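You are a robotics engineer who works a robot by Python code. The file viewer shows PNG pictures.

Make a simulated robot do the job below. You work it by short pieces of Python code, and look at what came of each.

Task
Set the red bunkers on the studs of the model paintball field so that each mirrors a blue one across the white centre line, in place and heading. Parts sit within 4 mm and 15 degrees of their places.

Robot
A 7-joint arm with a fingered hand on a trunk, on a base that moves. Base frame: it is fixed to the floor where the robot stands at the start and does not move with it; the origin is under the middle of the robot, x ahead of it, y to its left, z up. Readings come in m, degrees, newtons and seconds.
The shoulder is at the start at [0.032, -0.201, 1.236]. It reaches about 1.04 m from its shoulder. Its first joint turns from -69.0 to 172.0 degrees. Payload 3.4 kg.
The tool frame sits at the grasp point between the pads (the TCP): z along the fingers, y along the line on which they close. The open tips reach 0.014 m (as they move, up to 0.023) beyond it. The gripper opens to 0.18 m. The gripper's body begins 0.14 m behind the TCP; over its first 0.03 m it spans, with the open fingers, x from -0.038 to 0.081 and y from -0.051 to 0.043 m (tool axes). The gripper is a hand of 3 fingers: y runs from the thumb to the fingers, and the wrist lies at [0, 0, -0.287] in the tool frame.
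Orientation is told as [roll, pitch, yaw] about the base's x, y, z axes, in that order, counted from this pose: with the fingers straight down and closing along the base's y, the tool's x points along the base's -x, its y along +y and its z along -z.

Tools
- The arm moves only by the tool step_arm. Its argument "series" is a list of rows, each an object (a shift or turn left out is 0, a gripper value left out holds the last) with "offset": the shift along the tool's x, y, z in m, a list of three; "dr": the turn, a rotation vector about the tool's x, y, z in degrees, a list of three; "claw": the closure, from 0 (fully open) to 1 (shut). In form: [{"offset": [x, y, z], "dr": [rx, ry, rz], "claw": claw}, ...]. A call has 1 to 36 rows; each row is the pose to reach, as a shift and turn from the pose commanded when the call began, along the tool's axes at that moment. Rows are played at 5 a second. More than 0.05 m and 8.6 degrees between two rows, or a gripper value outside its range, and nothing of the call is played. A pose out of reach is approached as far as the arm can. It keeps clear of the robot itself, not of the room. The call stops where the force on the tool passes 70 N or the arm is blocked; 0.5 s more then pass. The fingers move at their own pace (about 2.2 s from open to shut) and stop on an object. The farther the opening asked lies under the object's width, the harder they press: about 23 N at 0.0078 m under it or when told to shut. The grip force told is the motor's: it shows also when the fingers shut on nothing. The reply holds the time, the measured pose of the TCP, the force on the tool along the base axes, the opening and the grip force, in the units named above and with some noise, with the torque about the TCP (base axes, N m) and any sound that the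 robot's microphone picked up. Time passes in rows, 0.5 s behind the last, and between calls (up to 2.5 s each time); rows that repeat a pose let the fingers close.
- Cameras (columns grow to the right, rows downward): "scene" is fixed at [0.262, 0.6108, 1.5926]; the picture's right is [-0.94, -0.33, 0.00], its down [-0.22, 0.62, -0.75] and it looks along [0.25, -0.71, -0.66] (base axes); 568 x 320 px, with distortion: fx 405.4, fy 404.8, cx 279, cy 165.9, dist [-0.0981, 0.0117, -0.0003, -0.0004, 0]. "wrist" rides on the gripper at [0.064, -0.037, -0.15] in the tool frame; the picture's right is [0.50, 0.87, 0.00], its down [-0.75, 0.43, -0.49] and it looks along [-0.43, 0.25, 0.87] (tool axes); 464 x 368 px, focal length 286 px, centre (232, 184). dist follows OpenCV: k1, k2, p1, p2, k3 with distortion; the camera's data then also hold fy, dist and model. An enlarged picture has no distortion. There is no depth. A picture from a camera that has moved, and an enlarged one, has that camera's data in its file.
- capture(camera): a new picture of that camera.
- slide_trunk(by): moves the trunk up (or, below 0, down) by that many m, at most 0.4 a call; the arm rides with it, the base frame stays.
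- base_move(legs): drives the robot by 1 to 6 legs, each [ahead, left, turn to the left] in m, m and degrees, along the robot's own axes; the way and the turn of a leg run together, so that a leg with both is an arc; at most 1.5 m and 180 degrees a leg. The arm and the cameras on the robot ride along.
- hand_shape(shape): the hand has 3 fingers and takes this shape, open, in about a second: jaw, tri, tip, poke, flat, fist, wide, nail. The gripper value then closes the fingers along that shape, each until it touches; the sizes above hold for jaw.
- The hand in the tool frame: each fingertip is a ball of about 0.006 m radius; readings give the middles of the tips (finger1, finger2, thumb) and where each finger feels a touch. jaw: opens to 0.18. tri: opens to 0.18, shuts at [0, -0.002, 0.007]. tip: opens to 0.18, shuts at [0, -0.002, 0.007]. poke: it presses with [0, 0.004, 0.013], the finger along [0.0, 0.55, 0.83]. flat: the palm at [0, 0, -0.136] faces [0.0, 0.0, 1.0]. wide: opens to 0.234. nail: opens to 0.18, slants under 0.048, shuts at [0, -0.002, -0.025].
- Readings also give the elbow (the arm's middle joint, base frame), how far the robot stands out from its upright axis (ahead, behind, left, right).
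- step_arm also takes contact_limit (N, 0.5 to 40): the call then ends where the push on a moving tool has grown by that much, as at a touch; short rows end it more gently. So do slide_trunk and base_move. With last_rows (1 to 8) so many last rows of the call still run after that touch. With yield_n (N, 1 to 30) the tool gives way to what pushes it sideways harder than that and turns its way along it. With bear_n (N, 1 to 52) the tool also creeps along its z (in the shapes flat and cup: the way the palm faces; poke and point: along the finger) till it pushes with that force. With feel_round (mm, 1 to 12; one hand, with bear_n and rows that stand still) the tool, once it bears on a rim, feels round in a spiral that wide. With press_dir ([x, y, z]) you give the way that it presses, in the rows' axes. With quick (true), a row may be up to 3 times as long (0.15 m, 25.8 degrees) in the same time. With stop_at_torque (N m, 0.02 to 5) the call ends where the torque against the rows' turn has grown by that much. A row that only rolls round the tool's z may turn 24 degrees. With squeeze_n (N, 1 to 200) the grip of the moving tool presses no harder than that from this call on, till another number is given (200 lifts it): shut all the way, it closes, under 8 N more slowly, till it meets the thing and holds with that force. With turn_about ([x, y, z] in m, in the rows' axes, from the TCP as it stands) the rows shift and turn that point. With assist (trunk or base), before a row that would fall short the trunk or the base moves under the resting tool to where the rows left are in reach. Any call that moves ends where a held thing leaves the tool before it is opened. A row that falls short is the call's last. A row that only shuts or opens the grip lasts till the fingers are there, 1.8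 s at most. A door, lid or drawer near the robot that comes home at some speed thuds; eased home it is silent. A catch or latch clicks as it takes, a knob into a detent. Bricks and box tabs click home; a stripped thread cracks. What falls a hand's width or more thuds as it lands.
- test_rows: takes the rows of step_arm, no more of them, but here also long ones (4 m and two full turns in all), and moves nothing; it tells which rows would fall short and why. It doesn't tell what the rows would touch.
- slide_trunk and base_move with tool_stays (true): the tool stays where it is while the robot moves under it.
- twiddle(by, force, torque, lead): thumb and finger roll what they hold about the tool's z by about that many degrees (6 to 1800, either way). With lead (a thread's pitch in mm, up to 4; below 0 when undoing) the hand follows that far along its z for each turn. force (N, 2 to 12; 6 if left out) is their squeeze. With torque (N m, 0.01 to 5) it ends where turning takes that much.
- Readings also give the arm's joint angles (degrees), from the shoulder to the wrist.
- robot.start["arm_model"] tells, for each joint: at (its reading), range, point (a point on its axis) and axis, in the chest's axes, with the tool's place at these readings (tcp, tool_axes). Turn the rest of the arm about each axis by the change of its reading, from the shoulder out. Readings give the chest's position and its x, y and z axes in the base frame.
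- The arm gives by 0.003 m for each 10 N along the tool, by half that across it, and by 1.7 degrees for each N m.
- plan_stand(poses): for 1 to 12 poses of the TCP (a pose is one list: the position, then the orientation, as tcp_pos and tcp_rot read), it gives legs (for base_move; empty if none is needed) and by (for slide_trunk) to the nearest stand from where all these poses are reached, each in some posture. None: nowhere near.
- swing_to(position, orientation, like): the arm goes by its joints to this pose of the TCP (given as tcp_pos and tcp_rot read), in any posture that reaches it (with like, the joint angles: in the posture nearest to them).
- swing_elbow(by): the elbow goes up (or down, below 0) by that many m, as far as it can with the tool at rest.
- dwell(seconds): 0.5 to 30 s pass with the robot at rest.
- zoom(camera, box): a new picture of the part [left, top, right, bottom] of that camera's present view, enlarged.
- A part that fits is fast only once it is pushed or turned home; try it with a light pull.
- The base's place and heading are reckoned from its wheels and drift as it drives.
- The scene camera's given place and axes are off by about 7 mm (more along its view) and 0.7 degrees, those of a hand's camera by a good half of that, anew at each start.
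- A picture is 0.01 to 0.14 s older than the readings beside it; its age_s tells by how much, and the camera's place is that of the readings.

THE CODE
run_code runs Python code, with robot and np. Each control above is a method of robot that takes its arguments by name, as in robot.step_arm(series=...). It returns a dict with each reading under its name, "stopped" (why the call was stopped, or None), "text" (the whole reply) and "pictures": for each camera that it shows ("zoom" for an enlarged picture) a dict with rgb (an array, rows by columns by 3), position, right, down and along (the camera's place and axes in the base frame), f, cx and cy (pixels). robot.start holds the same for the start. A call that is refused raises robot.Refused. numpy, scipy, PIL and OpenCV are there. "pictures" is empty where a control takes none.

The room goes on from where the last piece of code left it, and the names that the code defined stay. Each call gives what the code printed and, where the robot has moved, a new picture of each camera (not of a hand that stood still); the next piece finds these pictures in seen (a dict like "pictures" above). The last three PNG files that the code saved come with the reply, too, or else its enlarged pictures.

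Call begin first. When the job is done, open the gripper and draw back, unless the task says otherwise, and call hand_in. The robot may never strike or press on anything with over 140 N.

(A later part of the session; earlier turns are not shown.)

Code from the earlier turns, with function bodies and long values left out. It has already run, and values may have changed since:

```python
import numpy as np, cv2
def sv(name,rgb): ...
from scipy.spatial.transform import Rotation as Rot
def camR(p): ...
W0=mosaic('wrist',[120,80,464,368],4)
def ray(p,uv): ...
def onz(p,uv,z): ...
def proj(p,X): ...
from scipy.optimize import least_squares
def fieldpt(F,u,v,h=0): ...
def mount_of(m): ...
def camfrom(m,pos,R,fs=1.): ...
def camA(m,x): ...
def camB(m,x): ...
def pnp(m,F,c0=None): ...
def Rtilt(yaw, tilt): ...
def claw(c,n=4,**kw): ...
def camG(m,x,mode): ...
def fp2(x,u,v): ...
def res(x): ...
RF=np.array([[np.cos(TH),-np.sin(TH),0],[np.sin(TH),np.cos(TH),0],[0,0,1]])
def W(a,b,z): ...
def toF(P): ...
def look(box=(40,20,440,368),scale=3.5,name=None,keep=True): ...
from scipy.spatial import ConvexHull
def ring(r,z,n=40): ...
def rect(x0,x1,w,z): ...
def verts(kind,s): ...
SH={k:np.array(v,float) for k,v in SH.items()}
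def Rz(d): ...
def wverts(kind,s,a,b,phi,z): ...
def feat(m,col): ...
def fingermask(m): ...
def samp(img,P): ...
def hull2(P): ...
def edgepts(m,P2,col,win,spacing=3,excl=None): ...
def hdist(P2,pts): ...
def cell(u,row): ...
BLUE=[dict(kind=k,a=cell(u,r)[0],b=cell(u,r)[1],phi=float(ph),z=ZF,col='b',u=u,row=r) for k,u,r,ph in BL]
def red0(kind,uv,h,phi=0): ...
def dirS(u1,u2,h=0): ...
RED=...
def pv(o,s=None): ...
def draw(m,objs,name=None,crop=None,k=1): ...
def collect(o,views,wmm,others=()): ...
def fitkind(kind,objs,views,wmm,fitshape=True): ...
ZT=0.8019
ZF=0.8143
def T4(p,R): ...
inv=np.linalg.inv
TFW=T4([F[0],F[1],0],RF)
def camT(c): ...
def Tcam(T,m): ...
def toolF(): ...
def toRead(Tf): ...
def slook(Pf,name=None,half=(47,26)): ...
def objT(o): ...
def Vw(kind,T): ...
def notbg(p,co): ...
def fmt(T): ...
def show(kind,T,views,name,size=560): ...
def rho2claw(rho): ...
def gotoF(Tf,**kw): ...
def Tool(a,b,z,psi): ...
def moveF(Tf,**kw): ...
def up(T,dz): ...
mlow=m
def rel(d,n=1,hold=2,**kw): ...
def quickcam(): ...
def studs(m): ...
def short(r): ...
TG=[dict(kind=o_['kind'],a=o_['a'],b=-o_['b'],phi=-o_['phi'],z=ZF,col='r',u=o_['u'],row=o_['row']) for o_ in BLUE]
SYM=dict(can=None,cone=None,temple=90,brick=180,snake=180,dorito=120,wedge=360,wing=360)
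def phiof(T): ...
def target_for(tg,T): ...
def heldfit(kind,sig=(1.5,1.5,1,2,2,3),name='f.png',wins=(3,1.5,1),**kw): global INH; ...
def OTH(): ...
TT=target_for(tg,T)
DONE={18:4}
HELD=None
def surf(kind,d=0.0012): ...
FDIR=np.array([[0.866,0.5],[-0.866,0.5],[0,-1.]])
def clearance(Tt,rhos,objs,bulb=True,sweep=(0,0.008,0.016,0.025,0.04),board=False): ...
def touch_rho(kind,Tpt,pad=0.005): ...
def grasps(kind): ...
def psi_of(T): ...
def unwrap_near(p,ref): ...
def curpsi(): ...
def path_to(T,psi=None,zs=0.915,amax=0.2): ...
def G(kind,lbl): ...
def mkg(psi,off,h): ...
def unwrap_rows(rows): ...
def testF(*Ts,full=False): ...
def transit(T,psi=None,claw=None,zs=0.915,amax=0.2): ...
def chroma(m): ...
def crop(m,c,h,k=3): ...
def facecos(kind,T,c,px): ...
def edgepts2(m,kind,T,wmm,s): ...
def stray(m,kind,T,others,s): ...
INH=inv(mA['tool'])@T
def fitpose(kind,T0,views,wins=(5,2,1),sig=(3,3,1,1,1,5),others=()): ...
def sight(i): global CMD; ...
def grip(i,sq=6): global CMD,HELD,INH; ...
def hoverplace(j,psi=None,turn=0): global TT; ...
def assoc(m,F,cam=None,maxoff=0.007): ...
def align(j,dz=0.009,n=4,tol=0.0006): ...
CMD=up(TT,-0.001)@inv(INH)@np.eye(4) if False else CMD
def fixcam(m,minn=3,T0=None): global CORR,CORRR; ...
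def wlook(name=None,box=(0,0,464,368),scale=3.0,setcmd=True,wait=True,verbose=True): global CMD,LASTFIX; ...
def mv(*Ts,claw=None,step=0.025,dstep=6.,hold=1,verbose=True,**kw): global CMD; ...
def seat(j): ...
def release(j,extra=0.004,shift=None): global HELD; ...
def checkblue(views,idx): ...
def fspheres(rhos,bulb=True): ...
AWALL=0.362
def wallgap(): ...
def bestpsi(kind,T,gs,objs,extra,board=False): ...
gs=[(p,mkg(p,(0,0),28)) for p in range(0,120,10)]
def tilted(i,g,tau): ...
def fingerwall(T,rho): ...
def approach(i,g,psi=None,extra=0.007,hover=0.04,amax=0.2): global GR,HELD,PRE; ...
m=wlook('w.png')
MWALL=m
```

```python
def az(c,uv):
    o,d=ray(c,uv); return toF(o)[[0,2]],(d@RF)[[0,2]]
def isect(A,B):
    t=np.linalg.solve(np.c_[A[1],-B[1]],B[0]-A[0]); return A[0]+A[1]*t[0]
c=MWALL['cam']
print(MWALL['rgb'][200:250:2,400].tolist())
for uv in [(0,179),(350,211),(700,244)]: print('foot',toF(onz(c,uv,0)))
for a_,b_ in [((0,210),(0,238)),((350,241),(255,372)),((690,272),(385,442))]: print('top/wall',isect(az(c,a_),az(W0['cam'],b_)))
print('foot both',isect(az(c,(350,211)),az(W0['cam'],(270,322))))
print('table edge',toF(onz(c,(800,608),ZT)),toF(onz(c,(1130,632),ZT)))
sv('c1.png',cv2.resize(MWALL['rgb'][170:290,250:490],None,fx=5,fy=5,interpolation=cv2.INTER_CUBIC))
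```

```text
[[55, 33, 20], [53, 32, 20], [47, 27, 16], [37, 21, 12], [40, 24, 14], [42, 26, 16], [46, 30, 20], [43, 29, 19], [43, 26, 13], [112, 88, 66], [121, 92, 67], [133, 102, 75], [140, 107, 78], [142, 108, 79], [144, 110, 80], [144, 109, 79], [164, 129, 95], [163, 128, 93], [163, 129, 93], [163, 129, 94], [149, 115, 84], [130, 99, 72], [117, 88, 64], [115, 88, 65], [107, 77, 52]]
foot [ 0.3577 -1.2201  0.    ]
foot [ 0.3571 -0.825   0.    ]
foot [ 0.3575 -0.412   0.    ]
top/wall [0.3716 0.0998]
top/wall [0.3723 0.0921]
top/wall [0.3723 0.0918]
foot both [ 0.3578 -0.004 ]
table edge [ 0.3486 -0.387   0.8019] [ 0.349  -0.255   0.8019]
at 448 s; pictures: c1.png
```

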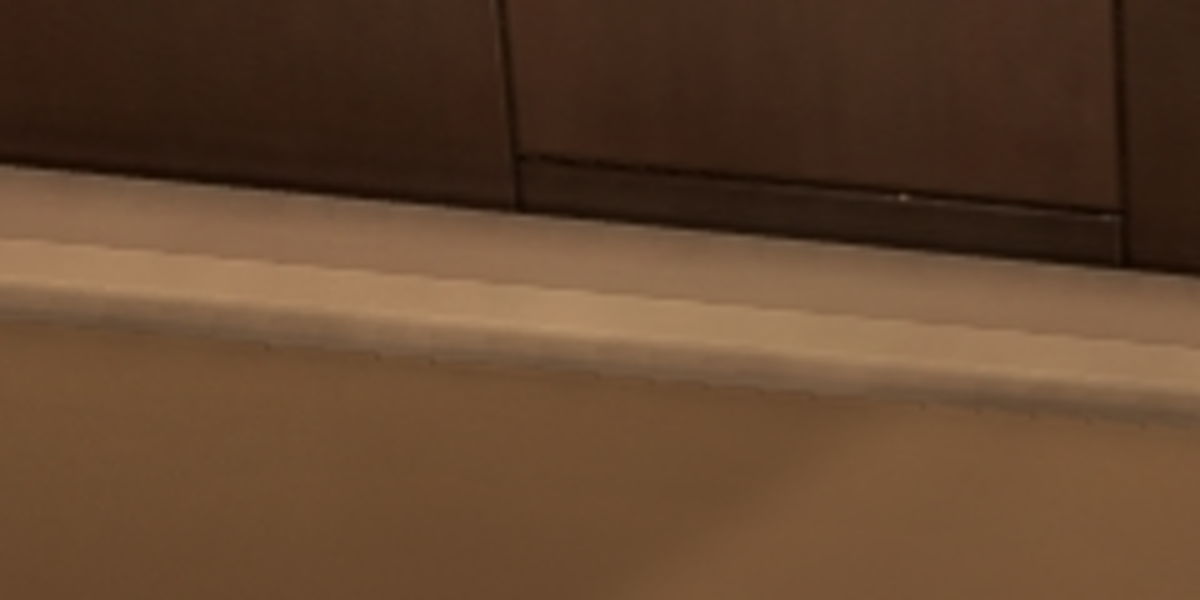

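```python
AWALL=0.370
allT=lambda ex:[t for k,t in enumerate(TG) if k not in ex]
gs=[((p,x,h),mkg(p,(x*(1 if p==0 else -1),5.8),h)) for p in (0,180) for x,h in [(5,15),(5,18),(0,14),(-6,12),(-10,11),(12,20)]]
print('wing after brick'); [print('  ',x) for x in bestpsi('wing',objT(TG[5]),gs,BLUE+allT([5,11]),0.002)[:6]]
gs=[((p,h),mkg(p,(0,5.0),h)) for p in (0,180) for h in (15,22)]+[((p,h),mkg(p,(0,-5.5),h)) for p in (90,270) for h in (15,22)]
print('brick after wing'); [print('  ',x) for x in bestpsi('brick',objT(TG[8]),gs,BLUE+allT([8,11,7]),0.002)[:3]]
print('brick before wing'); [print('  ',x) for x in bestpsi('brick',objT(TG[8]),gs,BLUE+allT([8,11,7,5]),0.004)[:6]]
approach(7,tilted(7,mkg(30,(0,0),17),12),psi=1,extra=0.008); print(wallgap())
```

```text
wing after brick
   (2.9, (0, -10, 11), 90, ('r', 'brick', 3, 3))
   (0.6, (180, 12, 20), -90, ('r', 'brick', 3, 3))
   (-0.1, (180, 5, 18), -90, ('r', 'brick', 3, 3))
   (-0.7, (180, 5, 15), -90, ('r', 'brick', 3, 3))
   (-0.9, (0, -6, 12), 90, ('r', 'brick', 3, 3))
   (-1.0, (180, 0, 14), -90, ('r', 'brick', 3, 3))
brick after wing
   (-1.5, (180, 22), 90, ('r', 'wedge', 2, 4))
   (-3.8, (180, 15), 90, ('r', 'wedge', 2, 4))
   (-5.7, (90, 22), 0, ('r', 'wing', 2, 2.5))
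brick before wing
   (19.4, (0, 15), -90, ('r', 'wedge', 2, 4))
   (19.4, (0, 22), -90, ('r', 'wedge', 2, 4))
   (17.4, (90, 15), 0, ('r', 'wedge', 2, 4))
   (17.4, (90, 22), 0, ('r', 'wedge', 2, 4))
   (9.5, (270, 22), 180, ('r', 'wedge', 2, 4))
   (8.2, (270, 15), 180, ('r', 'wedge', 2, 4))
pick 7 dorito psi 1 rho [15.2 13.4 14. ] clear (0.03, None) model wall gap 0.0229 ball heights [12.8 21.1 17.1]
t=451.3 F=[0.0, -0.2, -0.5] gap=0.0355 ff=0.0 q=[88.9, 34.9, -85.1, 56.2, -99.2, 79.9, 112.9] out=0.801
 wall gap 45 mm short of it 0.0508
t=453.7 F=[-0.4, 0.6, -0.2] gap=0.0355 ff=0.1 q=[89.1, 26.7, -84.2, 39.0, -98.6, 78.8, 103.8] out=0.847
 wall gap 0.0049
t=455.0 F=[0.0, -0.4, -0.3] gap=0.0355 ff=0.1 q=[85.2, 26.2, -84.5, 37.9, -99.1, 74.7, 103.5] out=0.846
 wlook studs 0 None tool (303.2,-250.2,865.3) phi=-178.6 lean=(11.8,-0.0) tool-cmd [-1.3  0.6 -0.5]
 seen (wrist only) (305.9,-250.8,801.9) phi=-28.7 lean=(0.0,-0.0) -> (304.4,-249.4,801.9) phi=-28.9 lean=(-0.0,0.0) {'n': [37], 'med': [0.05], 'stray': [6]}
0.0058
at 456 s; pictures: scene, wrist, a.png
```

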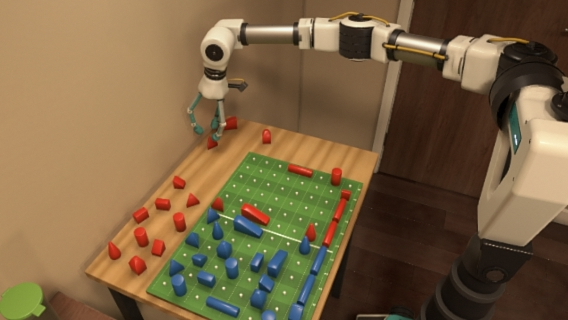

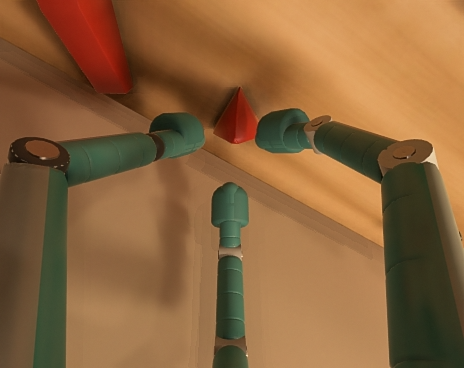

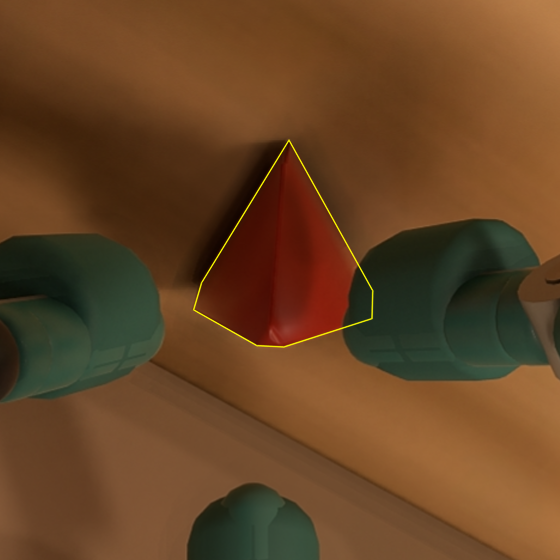

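```python
grip(7)
hoverplace(13,psi=60,turn=120)
```

```text
t=458.3 F=[-0.5, 0.6, -0.1] gap=0.0355 ff=0.1 q=[82.2, 25.0, -84.6, 35.5, -99.4, 71.4, 102.5] out=0.845
t=460.7 F=[-0.06, -0.01, 0.41] gap=0.0148 ff=4.0 q=[82.2, 25.0, -84.6, 35.4, -99.4, 71.4, 102.5] out=0.841 [[0.0108, 0.0069, 0.0075], [-0.0126, 0.0072, 0.0078], [0.0001, -0.0108, 0.0068]] ['touch: [[0.0081, 0.0049, 0.0091], [-0.0086, 0.005, 0.0083], [0.0002, -0.0073, 0.0082]]']
 wlook studs 0 None tool (303.9,-250.7,825.7) phi=-178.6 lean=(11.9,-0.0) tool-cmd [-0.6  0.2 -0. ]
 gripped (305.9,-250.8,801.9) phi=-28.7 lean=(0.0,-0.0) -> (306.2,-249.8,801.9) phi=-29.4 lean=(0.0,0.1) {'n': [54], 'med': [0.05], 'stray': [21]}
t=462.8 F=[-0.5, 0.1, -0.6] gap=0.0141 ff=4.3 q=[85.1, 26.1, -84.5, 37.8, -99.2, 74.5, 103.5] out=0.842
[[0.0119, 0.007, 0.0062], [-0.0124, 0.0077, 0.0053], [0.0004, -0.0118, 0.0061]]
place 13 dorito 7 5 psi 61 clear (0.03, None) (0.03, None)
t=466.5 F=[0.3, 0.5, -0.3] gap=0.014 ff=4.2 q=[86.1, 44.9, -83.8, 79.2, -90.3, 79.7, 65.7] out=0.693
t=467.5 F=[-0.6, 0.3, -0.3] gap=0.014 ff=3.7 q=[84.3, 44.8, -84.2, 79.0, -91.1, 77.8, 65.5] out=0.692
 wlook studs 19 0.17 tool (145.9,-190.9,893.7) phi=-119.4 lean=(5.9,10.5) tool-cmd [-0.8  0.8  0.6]
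 held (146.3,-188.3,869.9) phi=29.9 lean=(0.0,-0.2) -> (147.0,-187.8,868.8) phi=27.8 lean=(-1.2,-1.4) {'n': [40, 41], 'med': [0.09, 0.08], 'stray': [0, 0]}
t=470.6 F=[-0.4, 0.0, -0.8] gap=0.0148 ff=3.9 q=[82.0, 42.7, -87.0, 75.5, -91.8, 75.3, 62.2] out=0.701
 wlook studs 14 0.22 tool (146.9,-192.4,848.5) phi=-117.4 lean=(4.3,9.2) tool-cmd [ 0.2 -0.7  0.3]
 held (147.3,-189.9,823.6) phi=29.9 lean=(0.1,0.1) -> (147.0,-190.3,823.6) phi=30.1 lean=(0.2,-0.5) {'n': [45, 39], 'med': [0.25, 0.13], 'stray': [0, 0]}
  err [-0.2  -1.08  9.29] 0.1
 wlook studs 13 0.17 tool (146.9,-190.6,848.1) phi=-117.3 lean=(4.5,8.8) tool-cmd [-0.2  0.5 -0.2]
 held (147.0,-188.7,823.1) phi=30.1 lean=(0.0,-0.1) -> (147.0,-188.3,823.2) phi=30.5 lean=(-0.2,0.0) {'n': [45, 37], 'med': [0.11, 0.06], 'stray': [0, 0]}
  err [-0.18  0.89  8.91] 0.5
 wlook studs 14 0.19 tool (147.1,-191.9,847.6) phi=-117.9 lean=(4.5,8.8) tool-cmd [-0.  -0.5 -0.6]
 held (147.2,-189.6,822.7) phi=30.0 lean=(-0.1,-0.1) -> (147.3,-189.6,822.8) phi=30.3 lean=(-0.3,-0.1) {'n': [46, 37], 'med': [0.09, 0.06], 'stray': [0, 0]}
  err [ 0.12 -0.43  8.48] 0.3
at 474 s; pictures: scene, wrist, g.png, h.png
```

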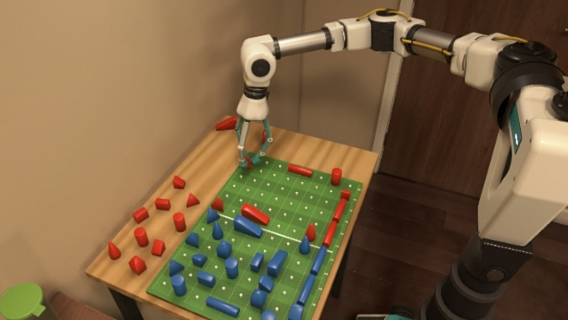

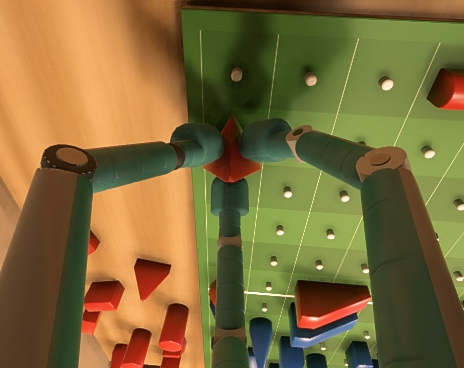

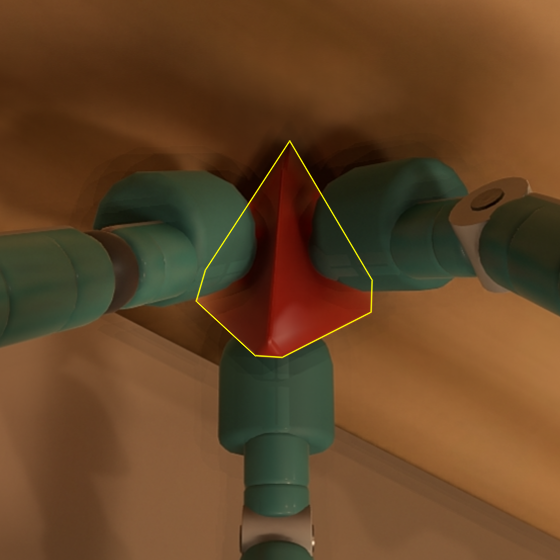

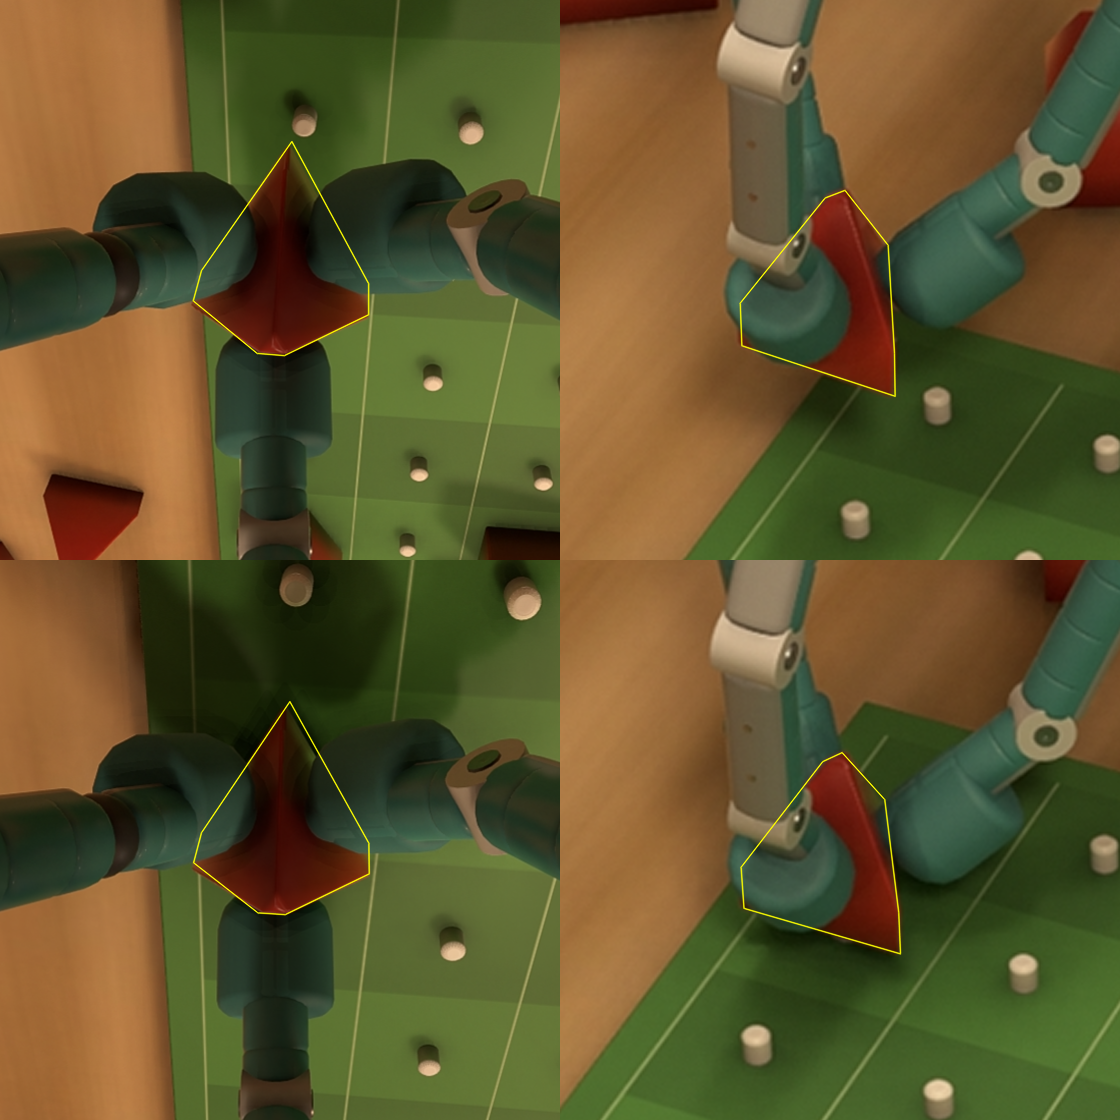

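```python
if seat(13):
    im=release(13,extra=0.004); sv('r0.png',im)
    approach(12,mkg(30,(0,0),17),psi=-11,extra=0.008)
    grip(12)
    hoverplace(6,psi=120,turn=0)
    sv('r0.png',im)
```

```text
t=475.9 F=[0.1, 0.4, 1.1] gap=0.0152 ff=5.7 q=[81.7, 42.5, -87.1, 75.4, -92.3, 75.0, 62.8] out=0.701 STOP: stopped in row 7: the force on the tool changed by as much as w
 wlook studs 13 0.17 tool (147.3,-191.5,845.3) phi=-117.8 lean=(4.5,8.8) tool-cmd [ 0.2  0.4 -0.1]
 held (147.5,-189.2,820.5) phi=30.3 lean=(-0.3,-0.1) -> (147.4,-189.0,820.8) phi=29.8 lean=(-0.3,-0.8) {'n': [44, 38], 'med': [0.12, 0.08], 'stray': [0, 0]}
  seat err [0.22 0.2  6.54] t=476.4 F=[-0.07, 0.11, 1.64] gap=0.0144 ff=4.3 q=[81.7, 42.4, -87.1, 75.2, -92.3, 75.0, 62.7] out=0.701
at 476 s; pictures: scene, wrist, p.png
```

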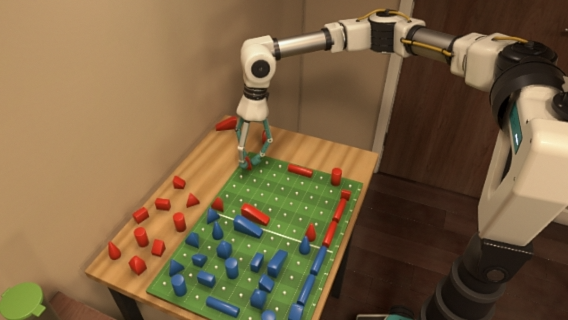

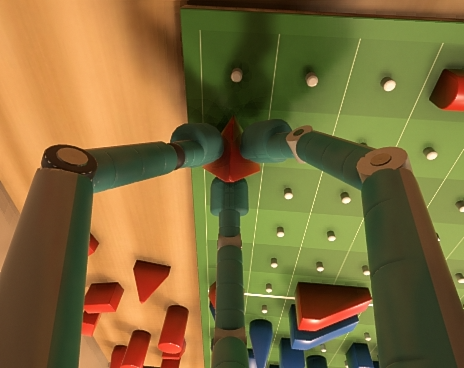

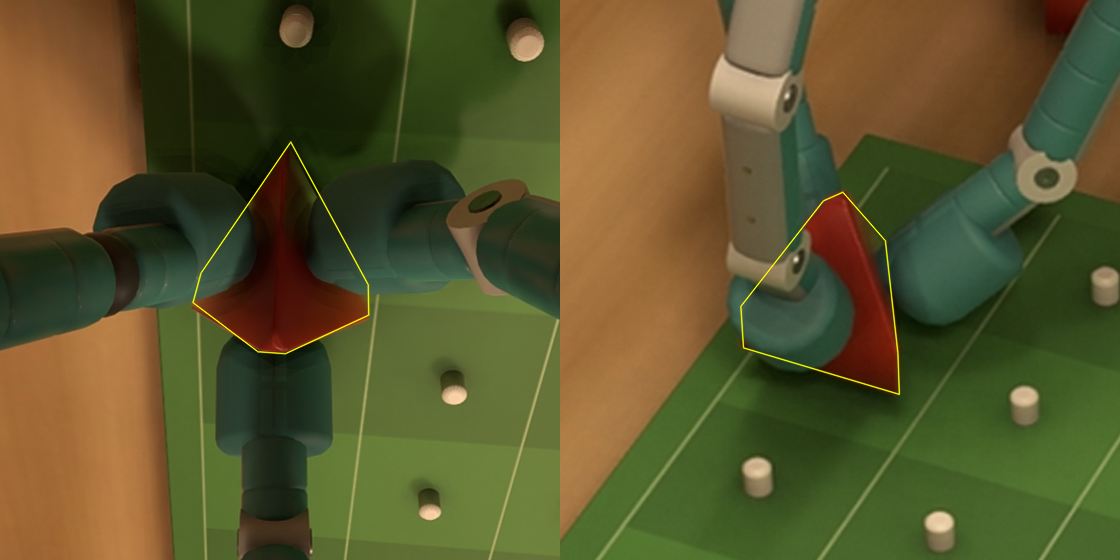

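```python
mv(up(CMD,0.003),step=0.002)
def wire(kind):
    V=verts(kind,SH[kind]); h=ConvexHull(V); E={}
    for k,s_ in enumerate(h.simplices):
        for a_,b_ in ((0,1),(1,2),(0,2)): E.setdefault(tuple(sorted((s_[a_],s_[b_]))),[]).append(k)
    return [(e,h.equations[f[0]],h.equations[f[1]]) for e,f in E.items() if h.equations[f[0]][:3]@h.equations[f[1]][:3]<0.96]
def big(kind,T,views,name,size=760,h_=0.03,gam=0.6):
    tiles=[]
    for m in views:
        P=proj(m['cam'],Vw(kind,T)); c=(P.max(0)+P.min(0))/2; s=np.linalg.norm(m['cam']['position']-(TFW@T)[:3,3])/m['cam']['f']
        k=size/(2*h_/s); M=np.array([[k,0,size/2-k*c[0]],[0,k,size/2-k*c[1]]]); im=cv2.warpAffine(m['rgb'],M,(size,size),flags=cv2.INTER_CUBIC)
        im=(255*(im/255.)**gam).astype(np.uint8); Q=P*k+M[:,2]; o=np.r_[(inv(TFW@T)@np.r_[m['cam']['position'],1])[:3],1]
        for e,f1,f2 in wire(kind):
            if f1@o>0 or f2@o>0:
                n=int(np.linalg.norm(Q[e[0]]-Q[e[1]])/14)+2
                for t in np.linspace(0,1,n): cv2.circle(im,tuple(int(round(x)) for x in Q[e[0]]*t+Q[e[1]]*(1-t)),1,(255,255,0),-1)
        tiles.append(im)
    sv(name,np.hstack(tiles))
m=wlook(); s=slook((CMD@INH)[:3,3]); mA,sA=m,s; TA=m['tool']@INH
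big('dorito',TA,[m,s],'b.png'); print(fmt(TA),np.round(INH[:3,3]*1000,1))
```

```text
t=477.4 F=[-0.7, -0.4, 0.5] gap=0.014 ff=4.2 q=[81.9, 42.4, -87.0, 75.4, -92.2, 75.2, 62.9] out=0.701
 wlook studs 14 0.24 tool (147.6,-191.1,847.7) phi=-117.9 lean=(4.5,8.8) tool-cmd [ 0.3  0.4 -0.5]
(147.7,-188.6,823.3) phi=29.8 lean=(-0.3,-0.8) [ 2.   1.  24.5]
at 478 s; pictures: scene, wrist, b.png
```

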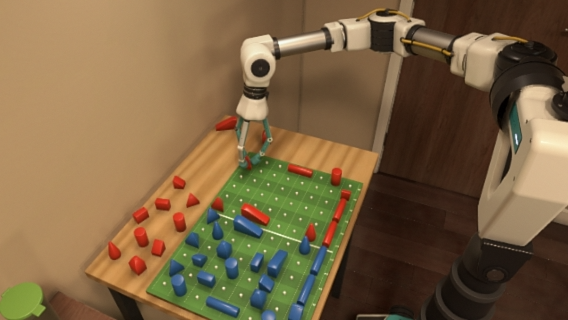

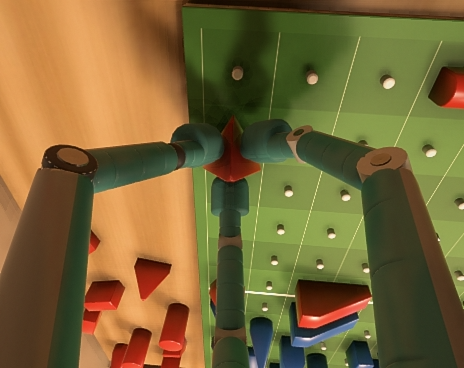

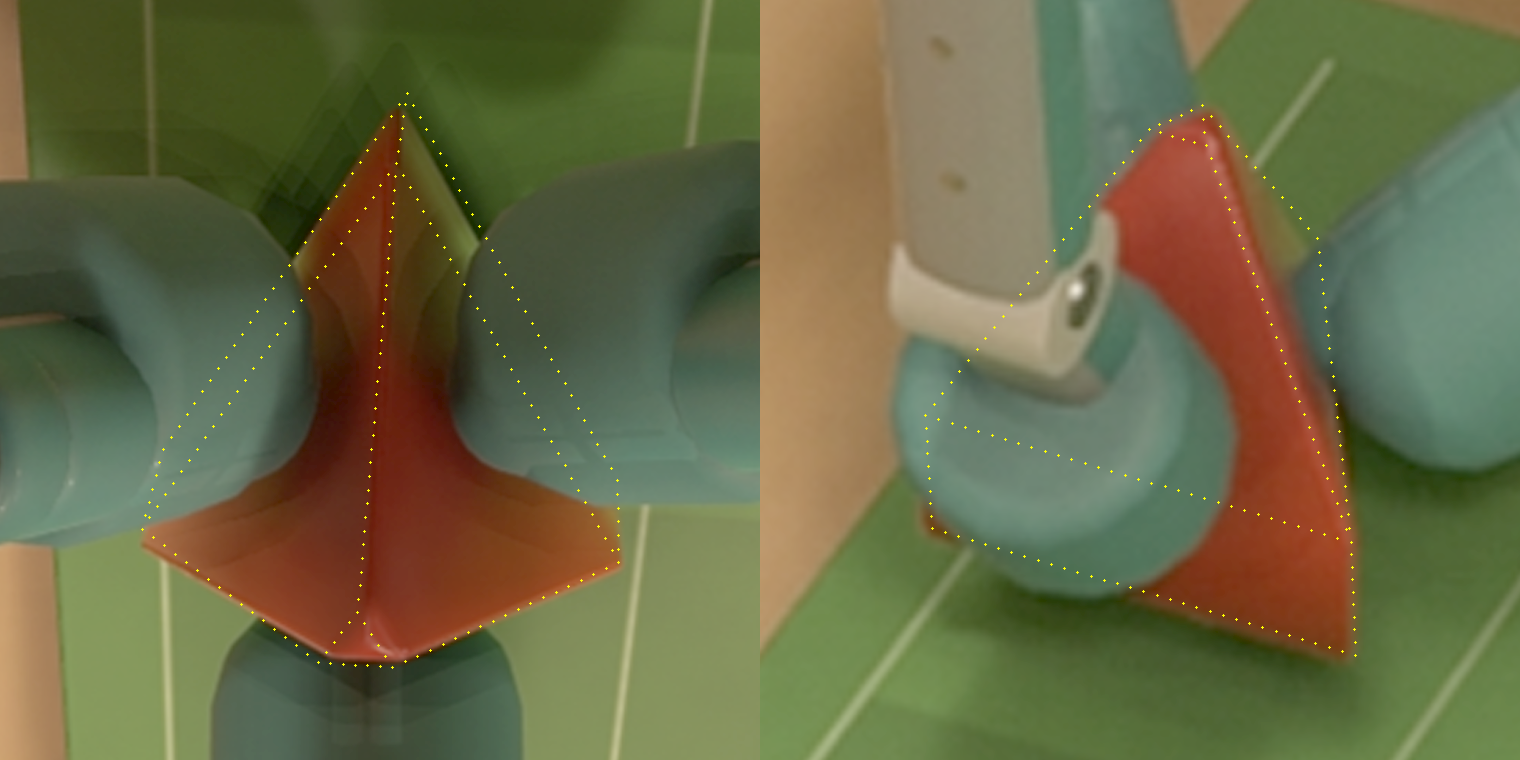

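```python
def edgepts3(m,kind,T,wmm,s):
    if 'gam' not in m: m['gam']=[cv2.GaussianBlur(255*(c/255.)**0.6,(0,0),0.7) for c in m['rgbf']]
    c=m['cam']; P2=proj(c,Vw(kind,T)); win=max(2,int(round(wmm/s)))
    H,eq=hull2(P2); hh,ww=m['rgb'].shape[:2]
    E=np.roll(H,-1,0)-H; L=np.linalg.norm(E,axis=1); cs=np.r_[0,np.cumsum(L)]
    t=np.arange(0,cs[-1],0.7/s); k=np.searchsorted(cs,t,side='right')-1
    Q=H[k]+E[k]*((t-cs[k])/L[k])[:,None]; U=E[k]/L[k][:,None]; N=np.c_[U[:,1],-U[:,0]]
    ok=(Q[:,0]>win+6)&(Q[:,0]<ww-win-7)&(Q[:,1]>win+6)&(Q[:,1]<hh-win-7); Q,U,N=Q[ok],U[ok],N[ok]
    if len(Q)==0: return np.zeros((0,2))
    d=np.arange(-win-3,win+3.01,0.5); S=Q[:,None]+N[:,None]*d[None,:,None]
    g=np.stack([sum(samp(m['gam'][c_],S+U[:,None]*e) for e in (-1.5,0,1.5))/3 for c_ in range(3)],-1)
    rgb=np.stack([samp(m['rgbf'][c_],S) for c_ in range(3)],-1)
    gm=np.zeros(g.shape[:2]); gm[:,1:-1]=np.linalg.norm(g[:,2:]-g[:,:-2],axis=2); out=[]
    for i in range(len(Q)):
        v=gm[i]; j=np.nonzero((v[5:-5]>=v[4:-6])&(v[5:-5]>v[6:-4])&(v[5:-5]>max(5,0.45*v[5:-5].max())))[0]+5
        good=[]
        for jj in j:
            ci,co=rgb[i,jj-5],rgb[i,jj+5]
            if ci[0]<0.85*ci[1] or ci[2]>0.5*ci[0]+4: continue
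            if ci[0]/(ci[1]+2)<co[0]/(co[1]+2)+0.1: continue
            if notbg(None,co) or (co[2]>0.62*co[1] and co[0]>100 and co[0]<1.45*co[1]): continue
            good.append(jj)
        if not good: continue
        jj=good[-1]; den=v[jj-1]-2*v[jj]+v[jj+1]
        out.append(Q[i]+N[i]*(d[jj]+(0.25*(v[jj-1]-v[jj+1])/den if den<-1e-6 else 0)))
    return np.array(out).reshape(-1,2)
def fitpose(kind,T0,views,wins=(5,2,1),sig=(3,3,1,1,1,5),others=(),fine=(1.6,1.0)):
    x=np.zeros(6); sg=np.r_[np.array(sig[:3])*1e-3,np.radians(sig[3:])]
    mk=lambda x:T4(T0[:3,3]+x[:3],Rot.from_rotvec(x[3:]).as_matrix()@T0[:3,:3])
    for w,ef in [(w,edgepts2) for w in wins]+[(w,edgepts3) for w in fine]:
        V=Vw(kind,mk(x)); obs=[]
        for m in views:
            c=m['cam']; s=((V-c['position'])@camR(c))[:,2].mean()/c['f']*1000
            pts=ef(m,kind,mk(x),w,s)
            for q in others:
                if len(pts) and np.hypot(q['a']-T0[0,3],q['b']-T0[1,3])<0.2:
                    Vq=pv(q)
                    if ((Vq-c['position'])@camR(c))[:,2].min()>0.03: pts=pts[hdist(proj(c,Vq),pts)*s>1.0]
            obs.append((c,pts,s))
        if sum(len(p) for c,p,s in obs)==0: return T0,dict(n=0)
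        def er(x):
            V=Vw(kind,mk(x)); return [hdist(proj(c,V),pts)*s if len(pts) else np.zeros(0) for c,pts,s in obs]
        wt=1/0.3/np.sqrt(15) if ef is edgepts2 else 1/0.2/np.sqrt(10)
        for fs in (w*0.7,w*0.35,max(0.3,w*0.2)):
            ww=wt/np.sqrt(1+(np.concatenate(er(x))/fs)**2)
            x=least_squares(lambda x:np.r_[np.concatenate(er(x))*ww,x/sg],x,x_scale=np.r_[[1e-3]*3,[0.03]*3],max_nfev=6).x
    T=mk(x)
    return T,dict(n=[len(p) for c,p,s in obs],med=[round(float(np.median(abs(e))),2) if len(e) else None for e in er(x)],stray=[stray(m,kind,T,others,s) for m,(c,p,s) in zip(views,obs)])
T,info=fitpose('dorito',TA,[mA,sA],sig=(1.5,1.5,1,2.5,2.5,3),wins=(),others=OTH()); print(fmt(TA),fmt(T),info)
big('dorito',T,[mA,sA],'b.png')
T2,info=fitpose('snake',T4([0.0116,-0.3355,ZT],Rz(-128.9)),[mlow],sig=(2,2,2,2,2,3),wins=(2,)); print(fmt(T2),info)
```

```text
(147.7,-188.6,823.3) phi=29.8 lean=(-0.3,-0.8) (147.9,-187.5,822.9) phi=31.2 lean=(-2.0,-2.4) {'n': [92, 79], 'med': [0.1, 0.1], 'stray': [0, 0]}
(12.4,-337.1,803.4) phi=-128.1 lean=(-2.1,5.1) {'n': [194], 'med': [0.1], 'stray': [13]}
at 478 s; pictures: b.png
```

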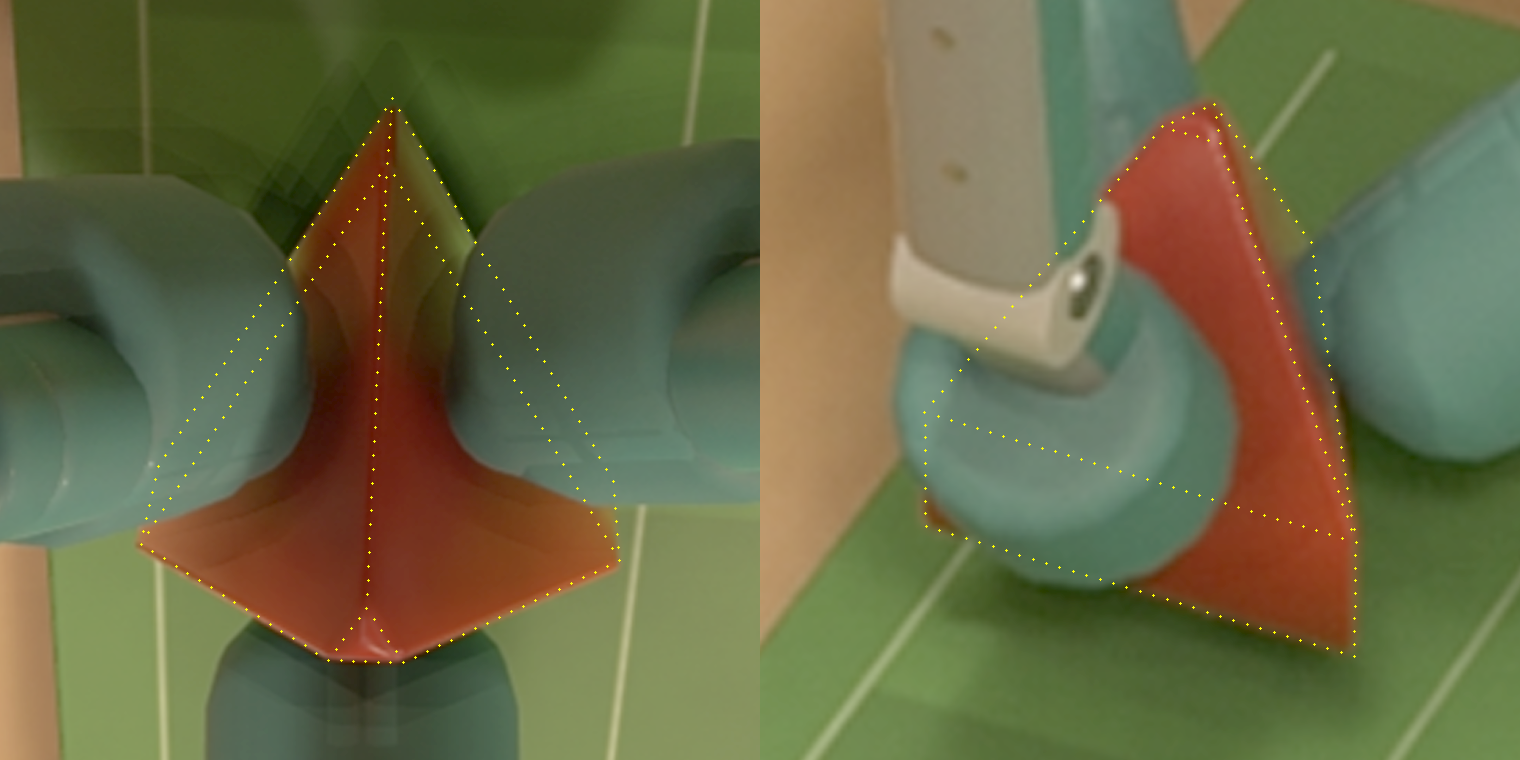

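```python
fitpose.__defaults__=((5,2,1),(3,3,1,1,1,5),(),())
INH=inv(mA['tool'])@T
def heldfit(kind,sig=(1.5,1.5,1,2,2,3),name='f.png',wins=(3,1.5,1),**kw):
    global INH,LASTV
    m=wlook(**kw); s=slook((m['tool']@INH)[:3,3])
    T,info=fitpose(kind,m['tool']@INH,[m,s],sig=sig,wins=wins,others=OTH(),fine=(1.6,1.0))
    print(' held',fmt(m['tool']@INH),'->',fmt(T),info)
    INH=inv(m['tool'])@T; LASTV=(kind,T,[m,s])
    return T,m,s,show(kind,T,[m,s],name)
def align(j,dz=0.009,n=4,tol=0.00055):
    tg=TG[j]
    for it in range(n):
        Tn=up(TT,dz)@inv(INH)
        if np.linalg.norm((Tn-CMD)[:2,3])>0.004: raise RuntimeError('large correction')
        if it>0: Tn[:2,3]=CMD[:2,3]+0.8*(Tn-CMD)[:2,3]
        r=mv(Tn,step=0.005,verbose=False,contact_limit=4)
        if r['stopped']: raise RuntimeError('touched')
        T,m,s,im=heldfit(tg['kind'],name=None,sig=(1,1,0.6,1.5,1.5,2),wins=())
        e=T[:3,3]-TT[:3,3]; ea=0 if SYM[tg['kind']] is None else (phiof(T)-phiof(TT)+180)%360-180
        print('  err',np.round(e*1000,2),round(ea,1))
        if np.hypot(e[0],e[1])<tol and abs(ea)<1.2: break
    return im
def release(j,extra=0.004,shift=None):
    global HELD
    tg=TG[j]; i=HELD
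    rh=touch_rho(tg['kind'],inv(INH)).max()
    r=claw(rho2claw(rh+extra),4); print(short(r),r['fingertips'],[l for l in r['text'].split('\n') if l.startswith('touch')])
    if shift is not None: mv(CMD@T4(shift,np.eye(3)),step=0.001,verbose=False)
    mv(up(CMD,0.012),step=0.003,hold=0,verbose=False); mv(up(CMD,0.06),step=0.012)
    m=wlook(); s=slook(TT[:3,3])
    T,info=fitpose(tg['kind'],TT,[m,s],sig=(2,2,1.5,1,1,4),wins=(4,2),others=OTH(),fine=(1.6,1.0))
    print('PLACED',j,tg['kind'],fmt(T),'err',np.round((T[:3,3]-TT[:3,3])*1000,2),'want phi',round(phiof(TT)),info)
    RED[i].update(a=T[0,3],b=T[1,3],phi=phiof(T),z=ZF,u=tg['u'],row=tg['row']); DONE[j]=i; HELD=None
    return show(tg['kind'],T,[m,s],'r.png')
align(13); big(*LASTV,'b.png')
if seat(13): release(13,extra=0.004)
```

```text
wlook studs 13 0.15 tool (147.0,-191.7,848.0) phi=-119.0 lean=(2.7,6.2) tool-cmd [-0.7 -0.  -0.2]
 held (146.5,-189.3,823.0) phi=30.1 lean=(0.0,0.1) -> (146.4,-189.1,823.1) phi=30.5 lean=(-0.5,-0.2) {'n': [93, 74], 'med': [0.15, 0.11], 'stray': [0, 0]}
  err [-0.71  0.07  8.75] 0.5
 wlook studs 13 0.16 tool (147.4,-191.8,848.7) phi=-119.6 lean=(2.3,6.1) tool-cmd [-0.3 -0.1  0.4]
 held (146.7,-189.3,823.7) phi=30.0 lean=(-0.1,-0.0) -> (146.7,-189.3,823.9) phi=29.9 lean=(-0.2,-0.2) {'n': [94, 72], 'med': [0.16, 0.14], 'stray': [0, 0]}
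  err [-0.44 -0.12  9.57] -0.1
t=482.9 F=[0.3, 0.8, 2.5] gap=0.0141 ff=4.1 q=[82.2, 39.8, -88.1, 72.0, -92.7, 77.8, 64.2] out=0.713
 wlook studs 12 0.28 tool (147.6,-192.3,837.9) phi=-119.6 lean=(2.2,6.2) tool-cmd [ 0.3 -0.5  0.7]
 held (146.9,-189.8,813.0) phi=29.9 lean=(-0.1,-0.3) -> (147.2,-190.1,813.7) phi=29.3 lean=(-0.0,0.6) {'n': [90, 70], 'med': [0.09, 0.1], 'stray': [0, 0]}
  seat err [ 0.05 -0.94 -0.56] t=483.5 F=[-0.3, 0.28, 1.91] gap=0.0141 ff=5.0 q=[82.2, 39.8, -88.1, 72.0, -92.7, 77.8, 64.2] out=0.713
t=485.2 F=[0.32, 0.13, 0.71] gap=0.0278 ff=0.0 q=[82.1, 39.6, -88.1, 71.9, -92.8, 77.7, 64.3] out=0.713 [[0.0158, 0.0104, 0.0072], [-0.0158, 0.0091, 0.0064], [0.0001, -0.0194, 0.0069]] []
t=488.3 F=[0.2, -0.9, -0.3] gap=0.0278 ff=0.0 q=[87.4, 40.6, -86.0, 74.0, -90.6, 84.2, 65.4] out=0.711
 wlook studs 21 0.16 tool (148.1,-192.1,909.0) phi=-119.6 lean=(2.3,6.1) tool-cmd [ 0.5  0.2 -0.8]
PLACED 13 dorito (147.3,-190.3,813.9) phi=29.1 lean=(0.0,1.1) err [ 0.19 -1.12 -0.42] want phi 30 {'n': [157, 173], 'med': [0.1, 0.08], 'stray': [0, 0]}
at 489 s; pictures: scene, wrist, b.png, p.png, r.png
```

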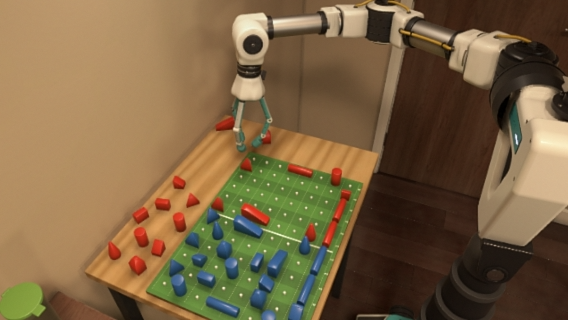

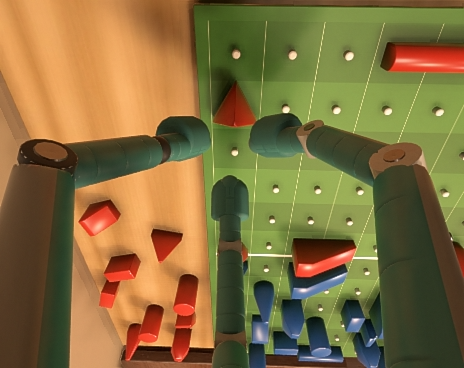

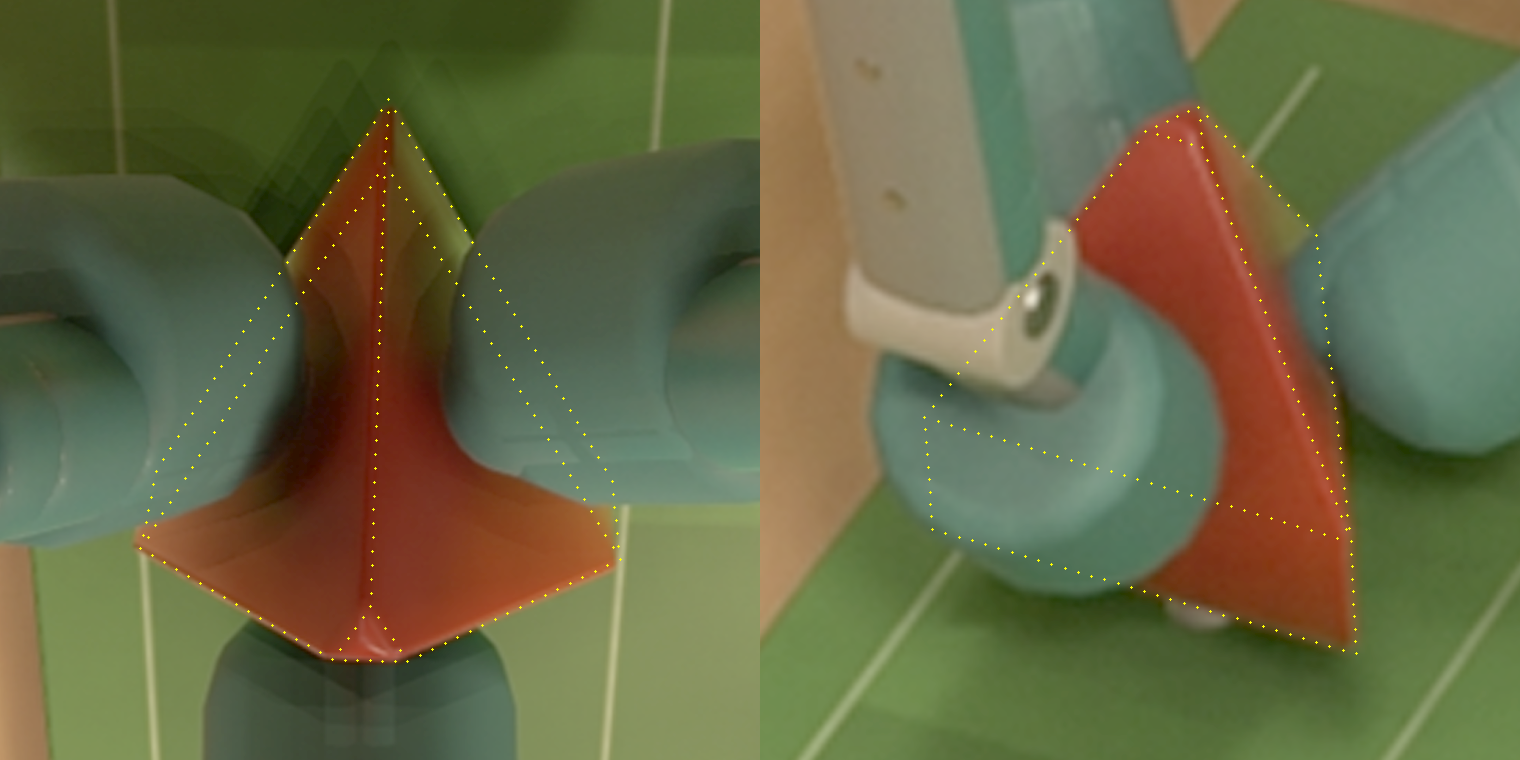

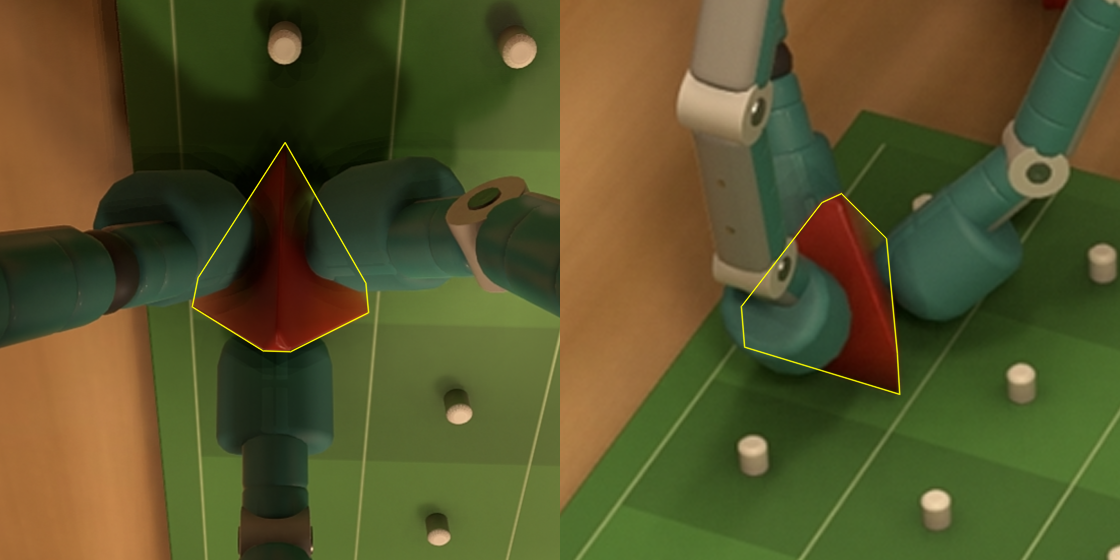

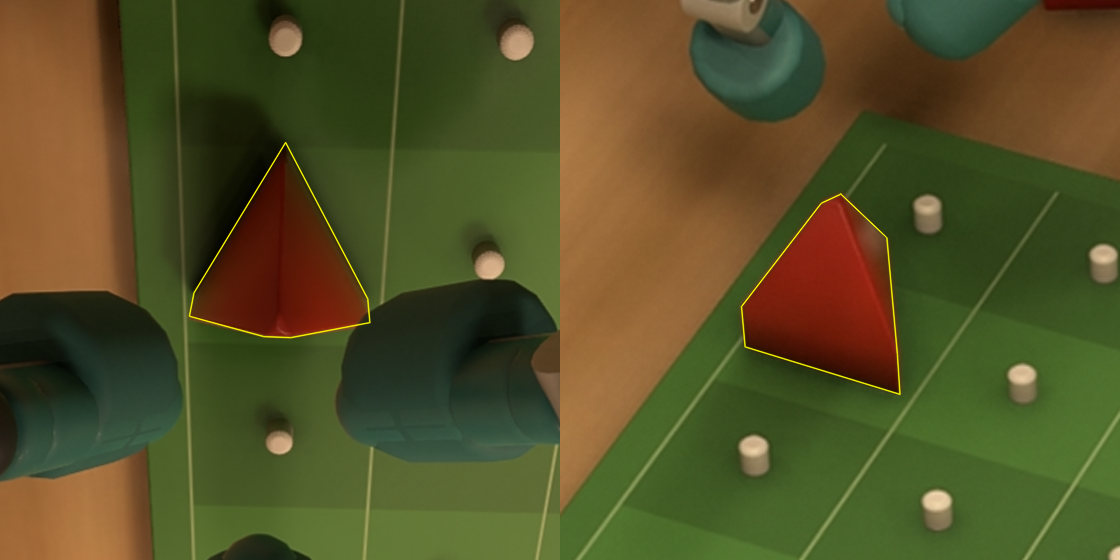

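```python
approach(12,mkg(30,(0,0),17),psi=-11,extra=0.008)
grip(12)
hoverplace(6,psi=120,turn=0); big(*LASTV,'b.png')
```

```text
pick 12 dorito psi -11 rho [14. 14. 14.] clear (np.float64(0.014826128442416025), ('r', 'brick', None, None)) model wall gap 0.076 ball heights [17. 17. 17.]
t=492.2 F=[-0.7, 0.7, 0.3] gap=0.0337 ff=0.1 q=[90.4, 2.3, -87.4, 27.2, -93.3, 89.2, 128.8] out=0.803
t=493.6 F=[0.3, 0.5, -0.6] gap=0.0337 ff=0.0 q=[86.7, 1.4, -88.3, 25.3, -94.1, 85.3, 127.9] out=0.803
 wlook studs 0 None tool (229.7,-15.3,865.0) phi=168.8 lean=(0.0,0.1) tool-cmd [ 0.2  0.6 -0.9]
 seen (wrist only) (229.5,-15.8,801.9) phi=-41.3 lean=(0.0,-0.0) -> (228.8,-16.6,801.9) phi=-42.5 lean=(-0.0,0.0) {'n': [43], 'med': [0.07], 'stray': [0]}
t=497.7 F=[-0.2, -0.6, -0.8] gap=0.0337 ff=0.0 q=[83.7, 0.3, -88.8, 22.6, -94.7, 82.2, 126.4] out=0.802
t=500.1 F=[0.02, 0.09, 0.31] gap=0.0166 ff=6.3 q=[83.8, 0.3, -88.8, 22.6, -94.6, 82.2, 126.4] out=0.802 [[0.0102, 0.0063, 0.0073], [-0.0131, 0.0068, 0.0057], [0.0006, -0.0125, 0.0063]] ['touch: [[0.007, 0.0043, 0.0075], [-0.0092, 0.0058, 0.0078], [-0.0004, -0.0083, 0.0071]]']
 wlook studs 0 None tool (229.7,-16.3,826.0) phi=168.8 lean=(0.1,0.1) tool-cmd [ 0.2 -0.5  0.1]
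 gripped (229.5,-15.8,801.9) phi=-41.3 lean=(0.0,-0.0) -> (231.1,-16.5,802.1) phi=-41.9 lean=(-0.0,-0.1) {'n': [39], 'med': [0.04], 'stray': [7]}
t=502.4 F=[-0.6, -0.3, -0.3] gap=0.0166 ff=5.8 q=[86.6, 2.0, -88.4, 26.2, -94.1, 85.2, 128.2] out=0.803
[[0.0102, 0.0063, 0.0073], [-0.0131, 0.0068, 0.0057], [0.0006, -0.0125, 0.0063]]
place 6 dorito 7 3 psi 121 clear (0.03, None) (0.03, None)
t=507.5 F=[-0.4, -0.2, 0.0] gap=0.0168 ff=4.3 q=[90.1, 26.6, -88.6, 66.9, -92.3, 89.8, 12.7] out=0.736
t=508.5 F=[0.0, -0.2, 0.7] gap=0.0168 ff=4.2 q=[88.5, 26.6, -89.1, 66.9, -93.2, 87.9, 12.7] out=0.735
 wlook studs 27 0.21 tool (146.5,-107.7,893.5) phi=-59.6 lean=(-0.2,0.1) tool-cmd [-1.3 -1.3  0.2]
 held (145.8,-106.4,869.5) phi=89.8 lean=(0.3,-0.1) -> (146.4,-106.6,869.3) phi=89.0 lean=(-0.3,0.7) {'n': [92, 72], 'med': [0.13, 0.1], 'stray': [0, 0]}
t=511.5 F=[-0.2, -0.1, 1.0] gap=0.0167 ff=4.3 q=[84.9, 26.1, -89.8, 65.0, -94.4, 84.3, 10.5] out=0.739
 wlook studs 24 0.19 tool (147.8,-106.7,846.9) phi=-58.6 lean=(-0.7,0.7) tool-cmd [ 0.4 -0.1 -0.5]
 held (147.5,-105.3,822.8) phi=89.9 lean=(0.1,0.1) -> (147.7,-104.7,822.4) phi=90.2 lean=(-0.2,-1.5) {'n': [94, 72], 'med': [0.09, 0.08], 'stray': [0, 0]}
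  err [0.56 0.5  8.12] 0.2
 wlook studs 25 0.27 tool (146.9,-106.6,848.1) phi=-58.6 lean=(-0.6,-0.8) tool-cmd [-0.5 -0.   0.3]
 held (146.8,-105.3,823.6) phi=90.2 lean=(-0.2,0.1) -> (146.7,-105.2,823.7) phi=90.3 lean=(0.2,-0.0) {'n': [98, 71], 'med': [0.11, 0.09], 'stray': [0, 0]}
  err [-0.41 -0.01  9.39] 0.3
at 514 s; pictures: scene, wrist, g.png, h.png, b.png
```

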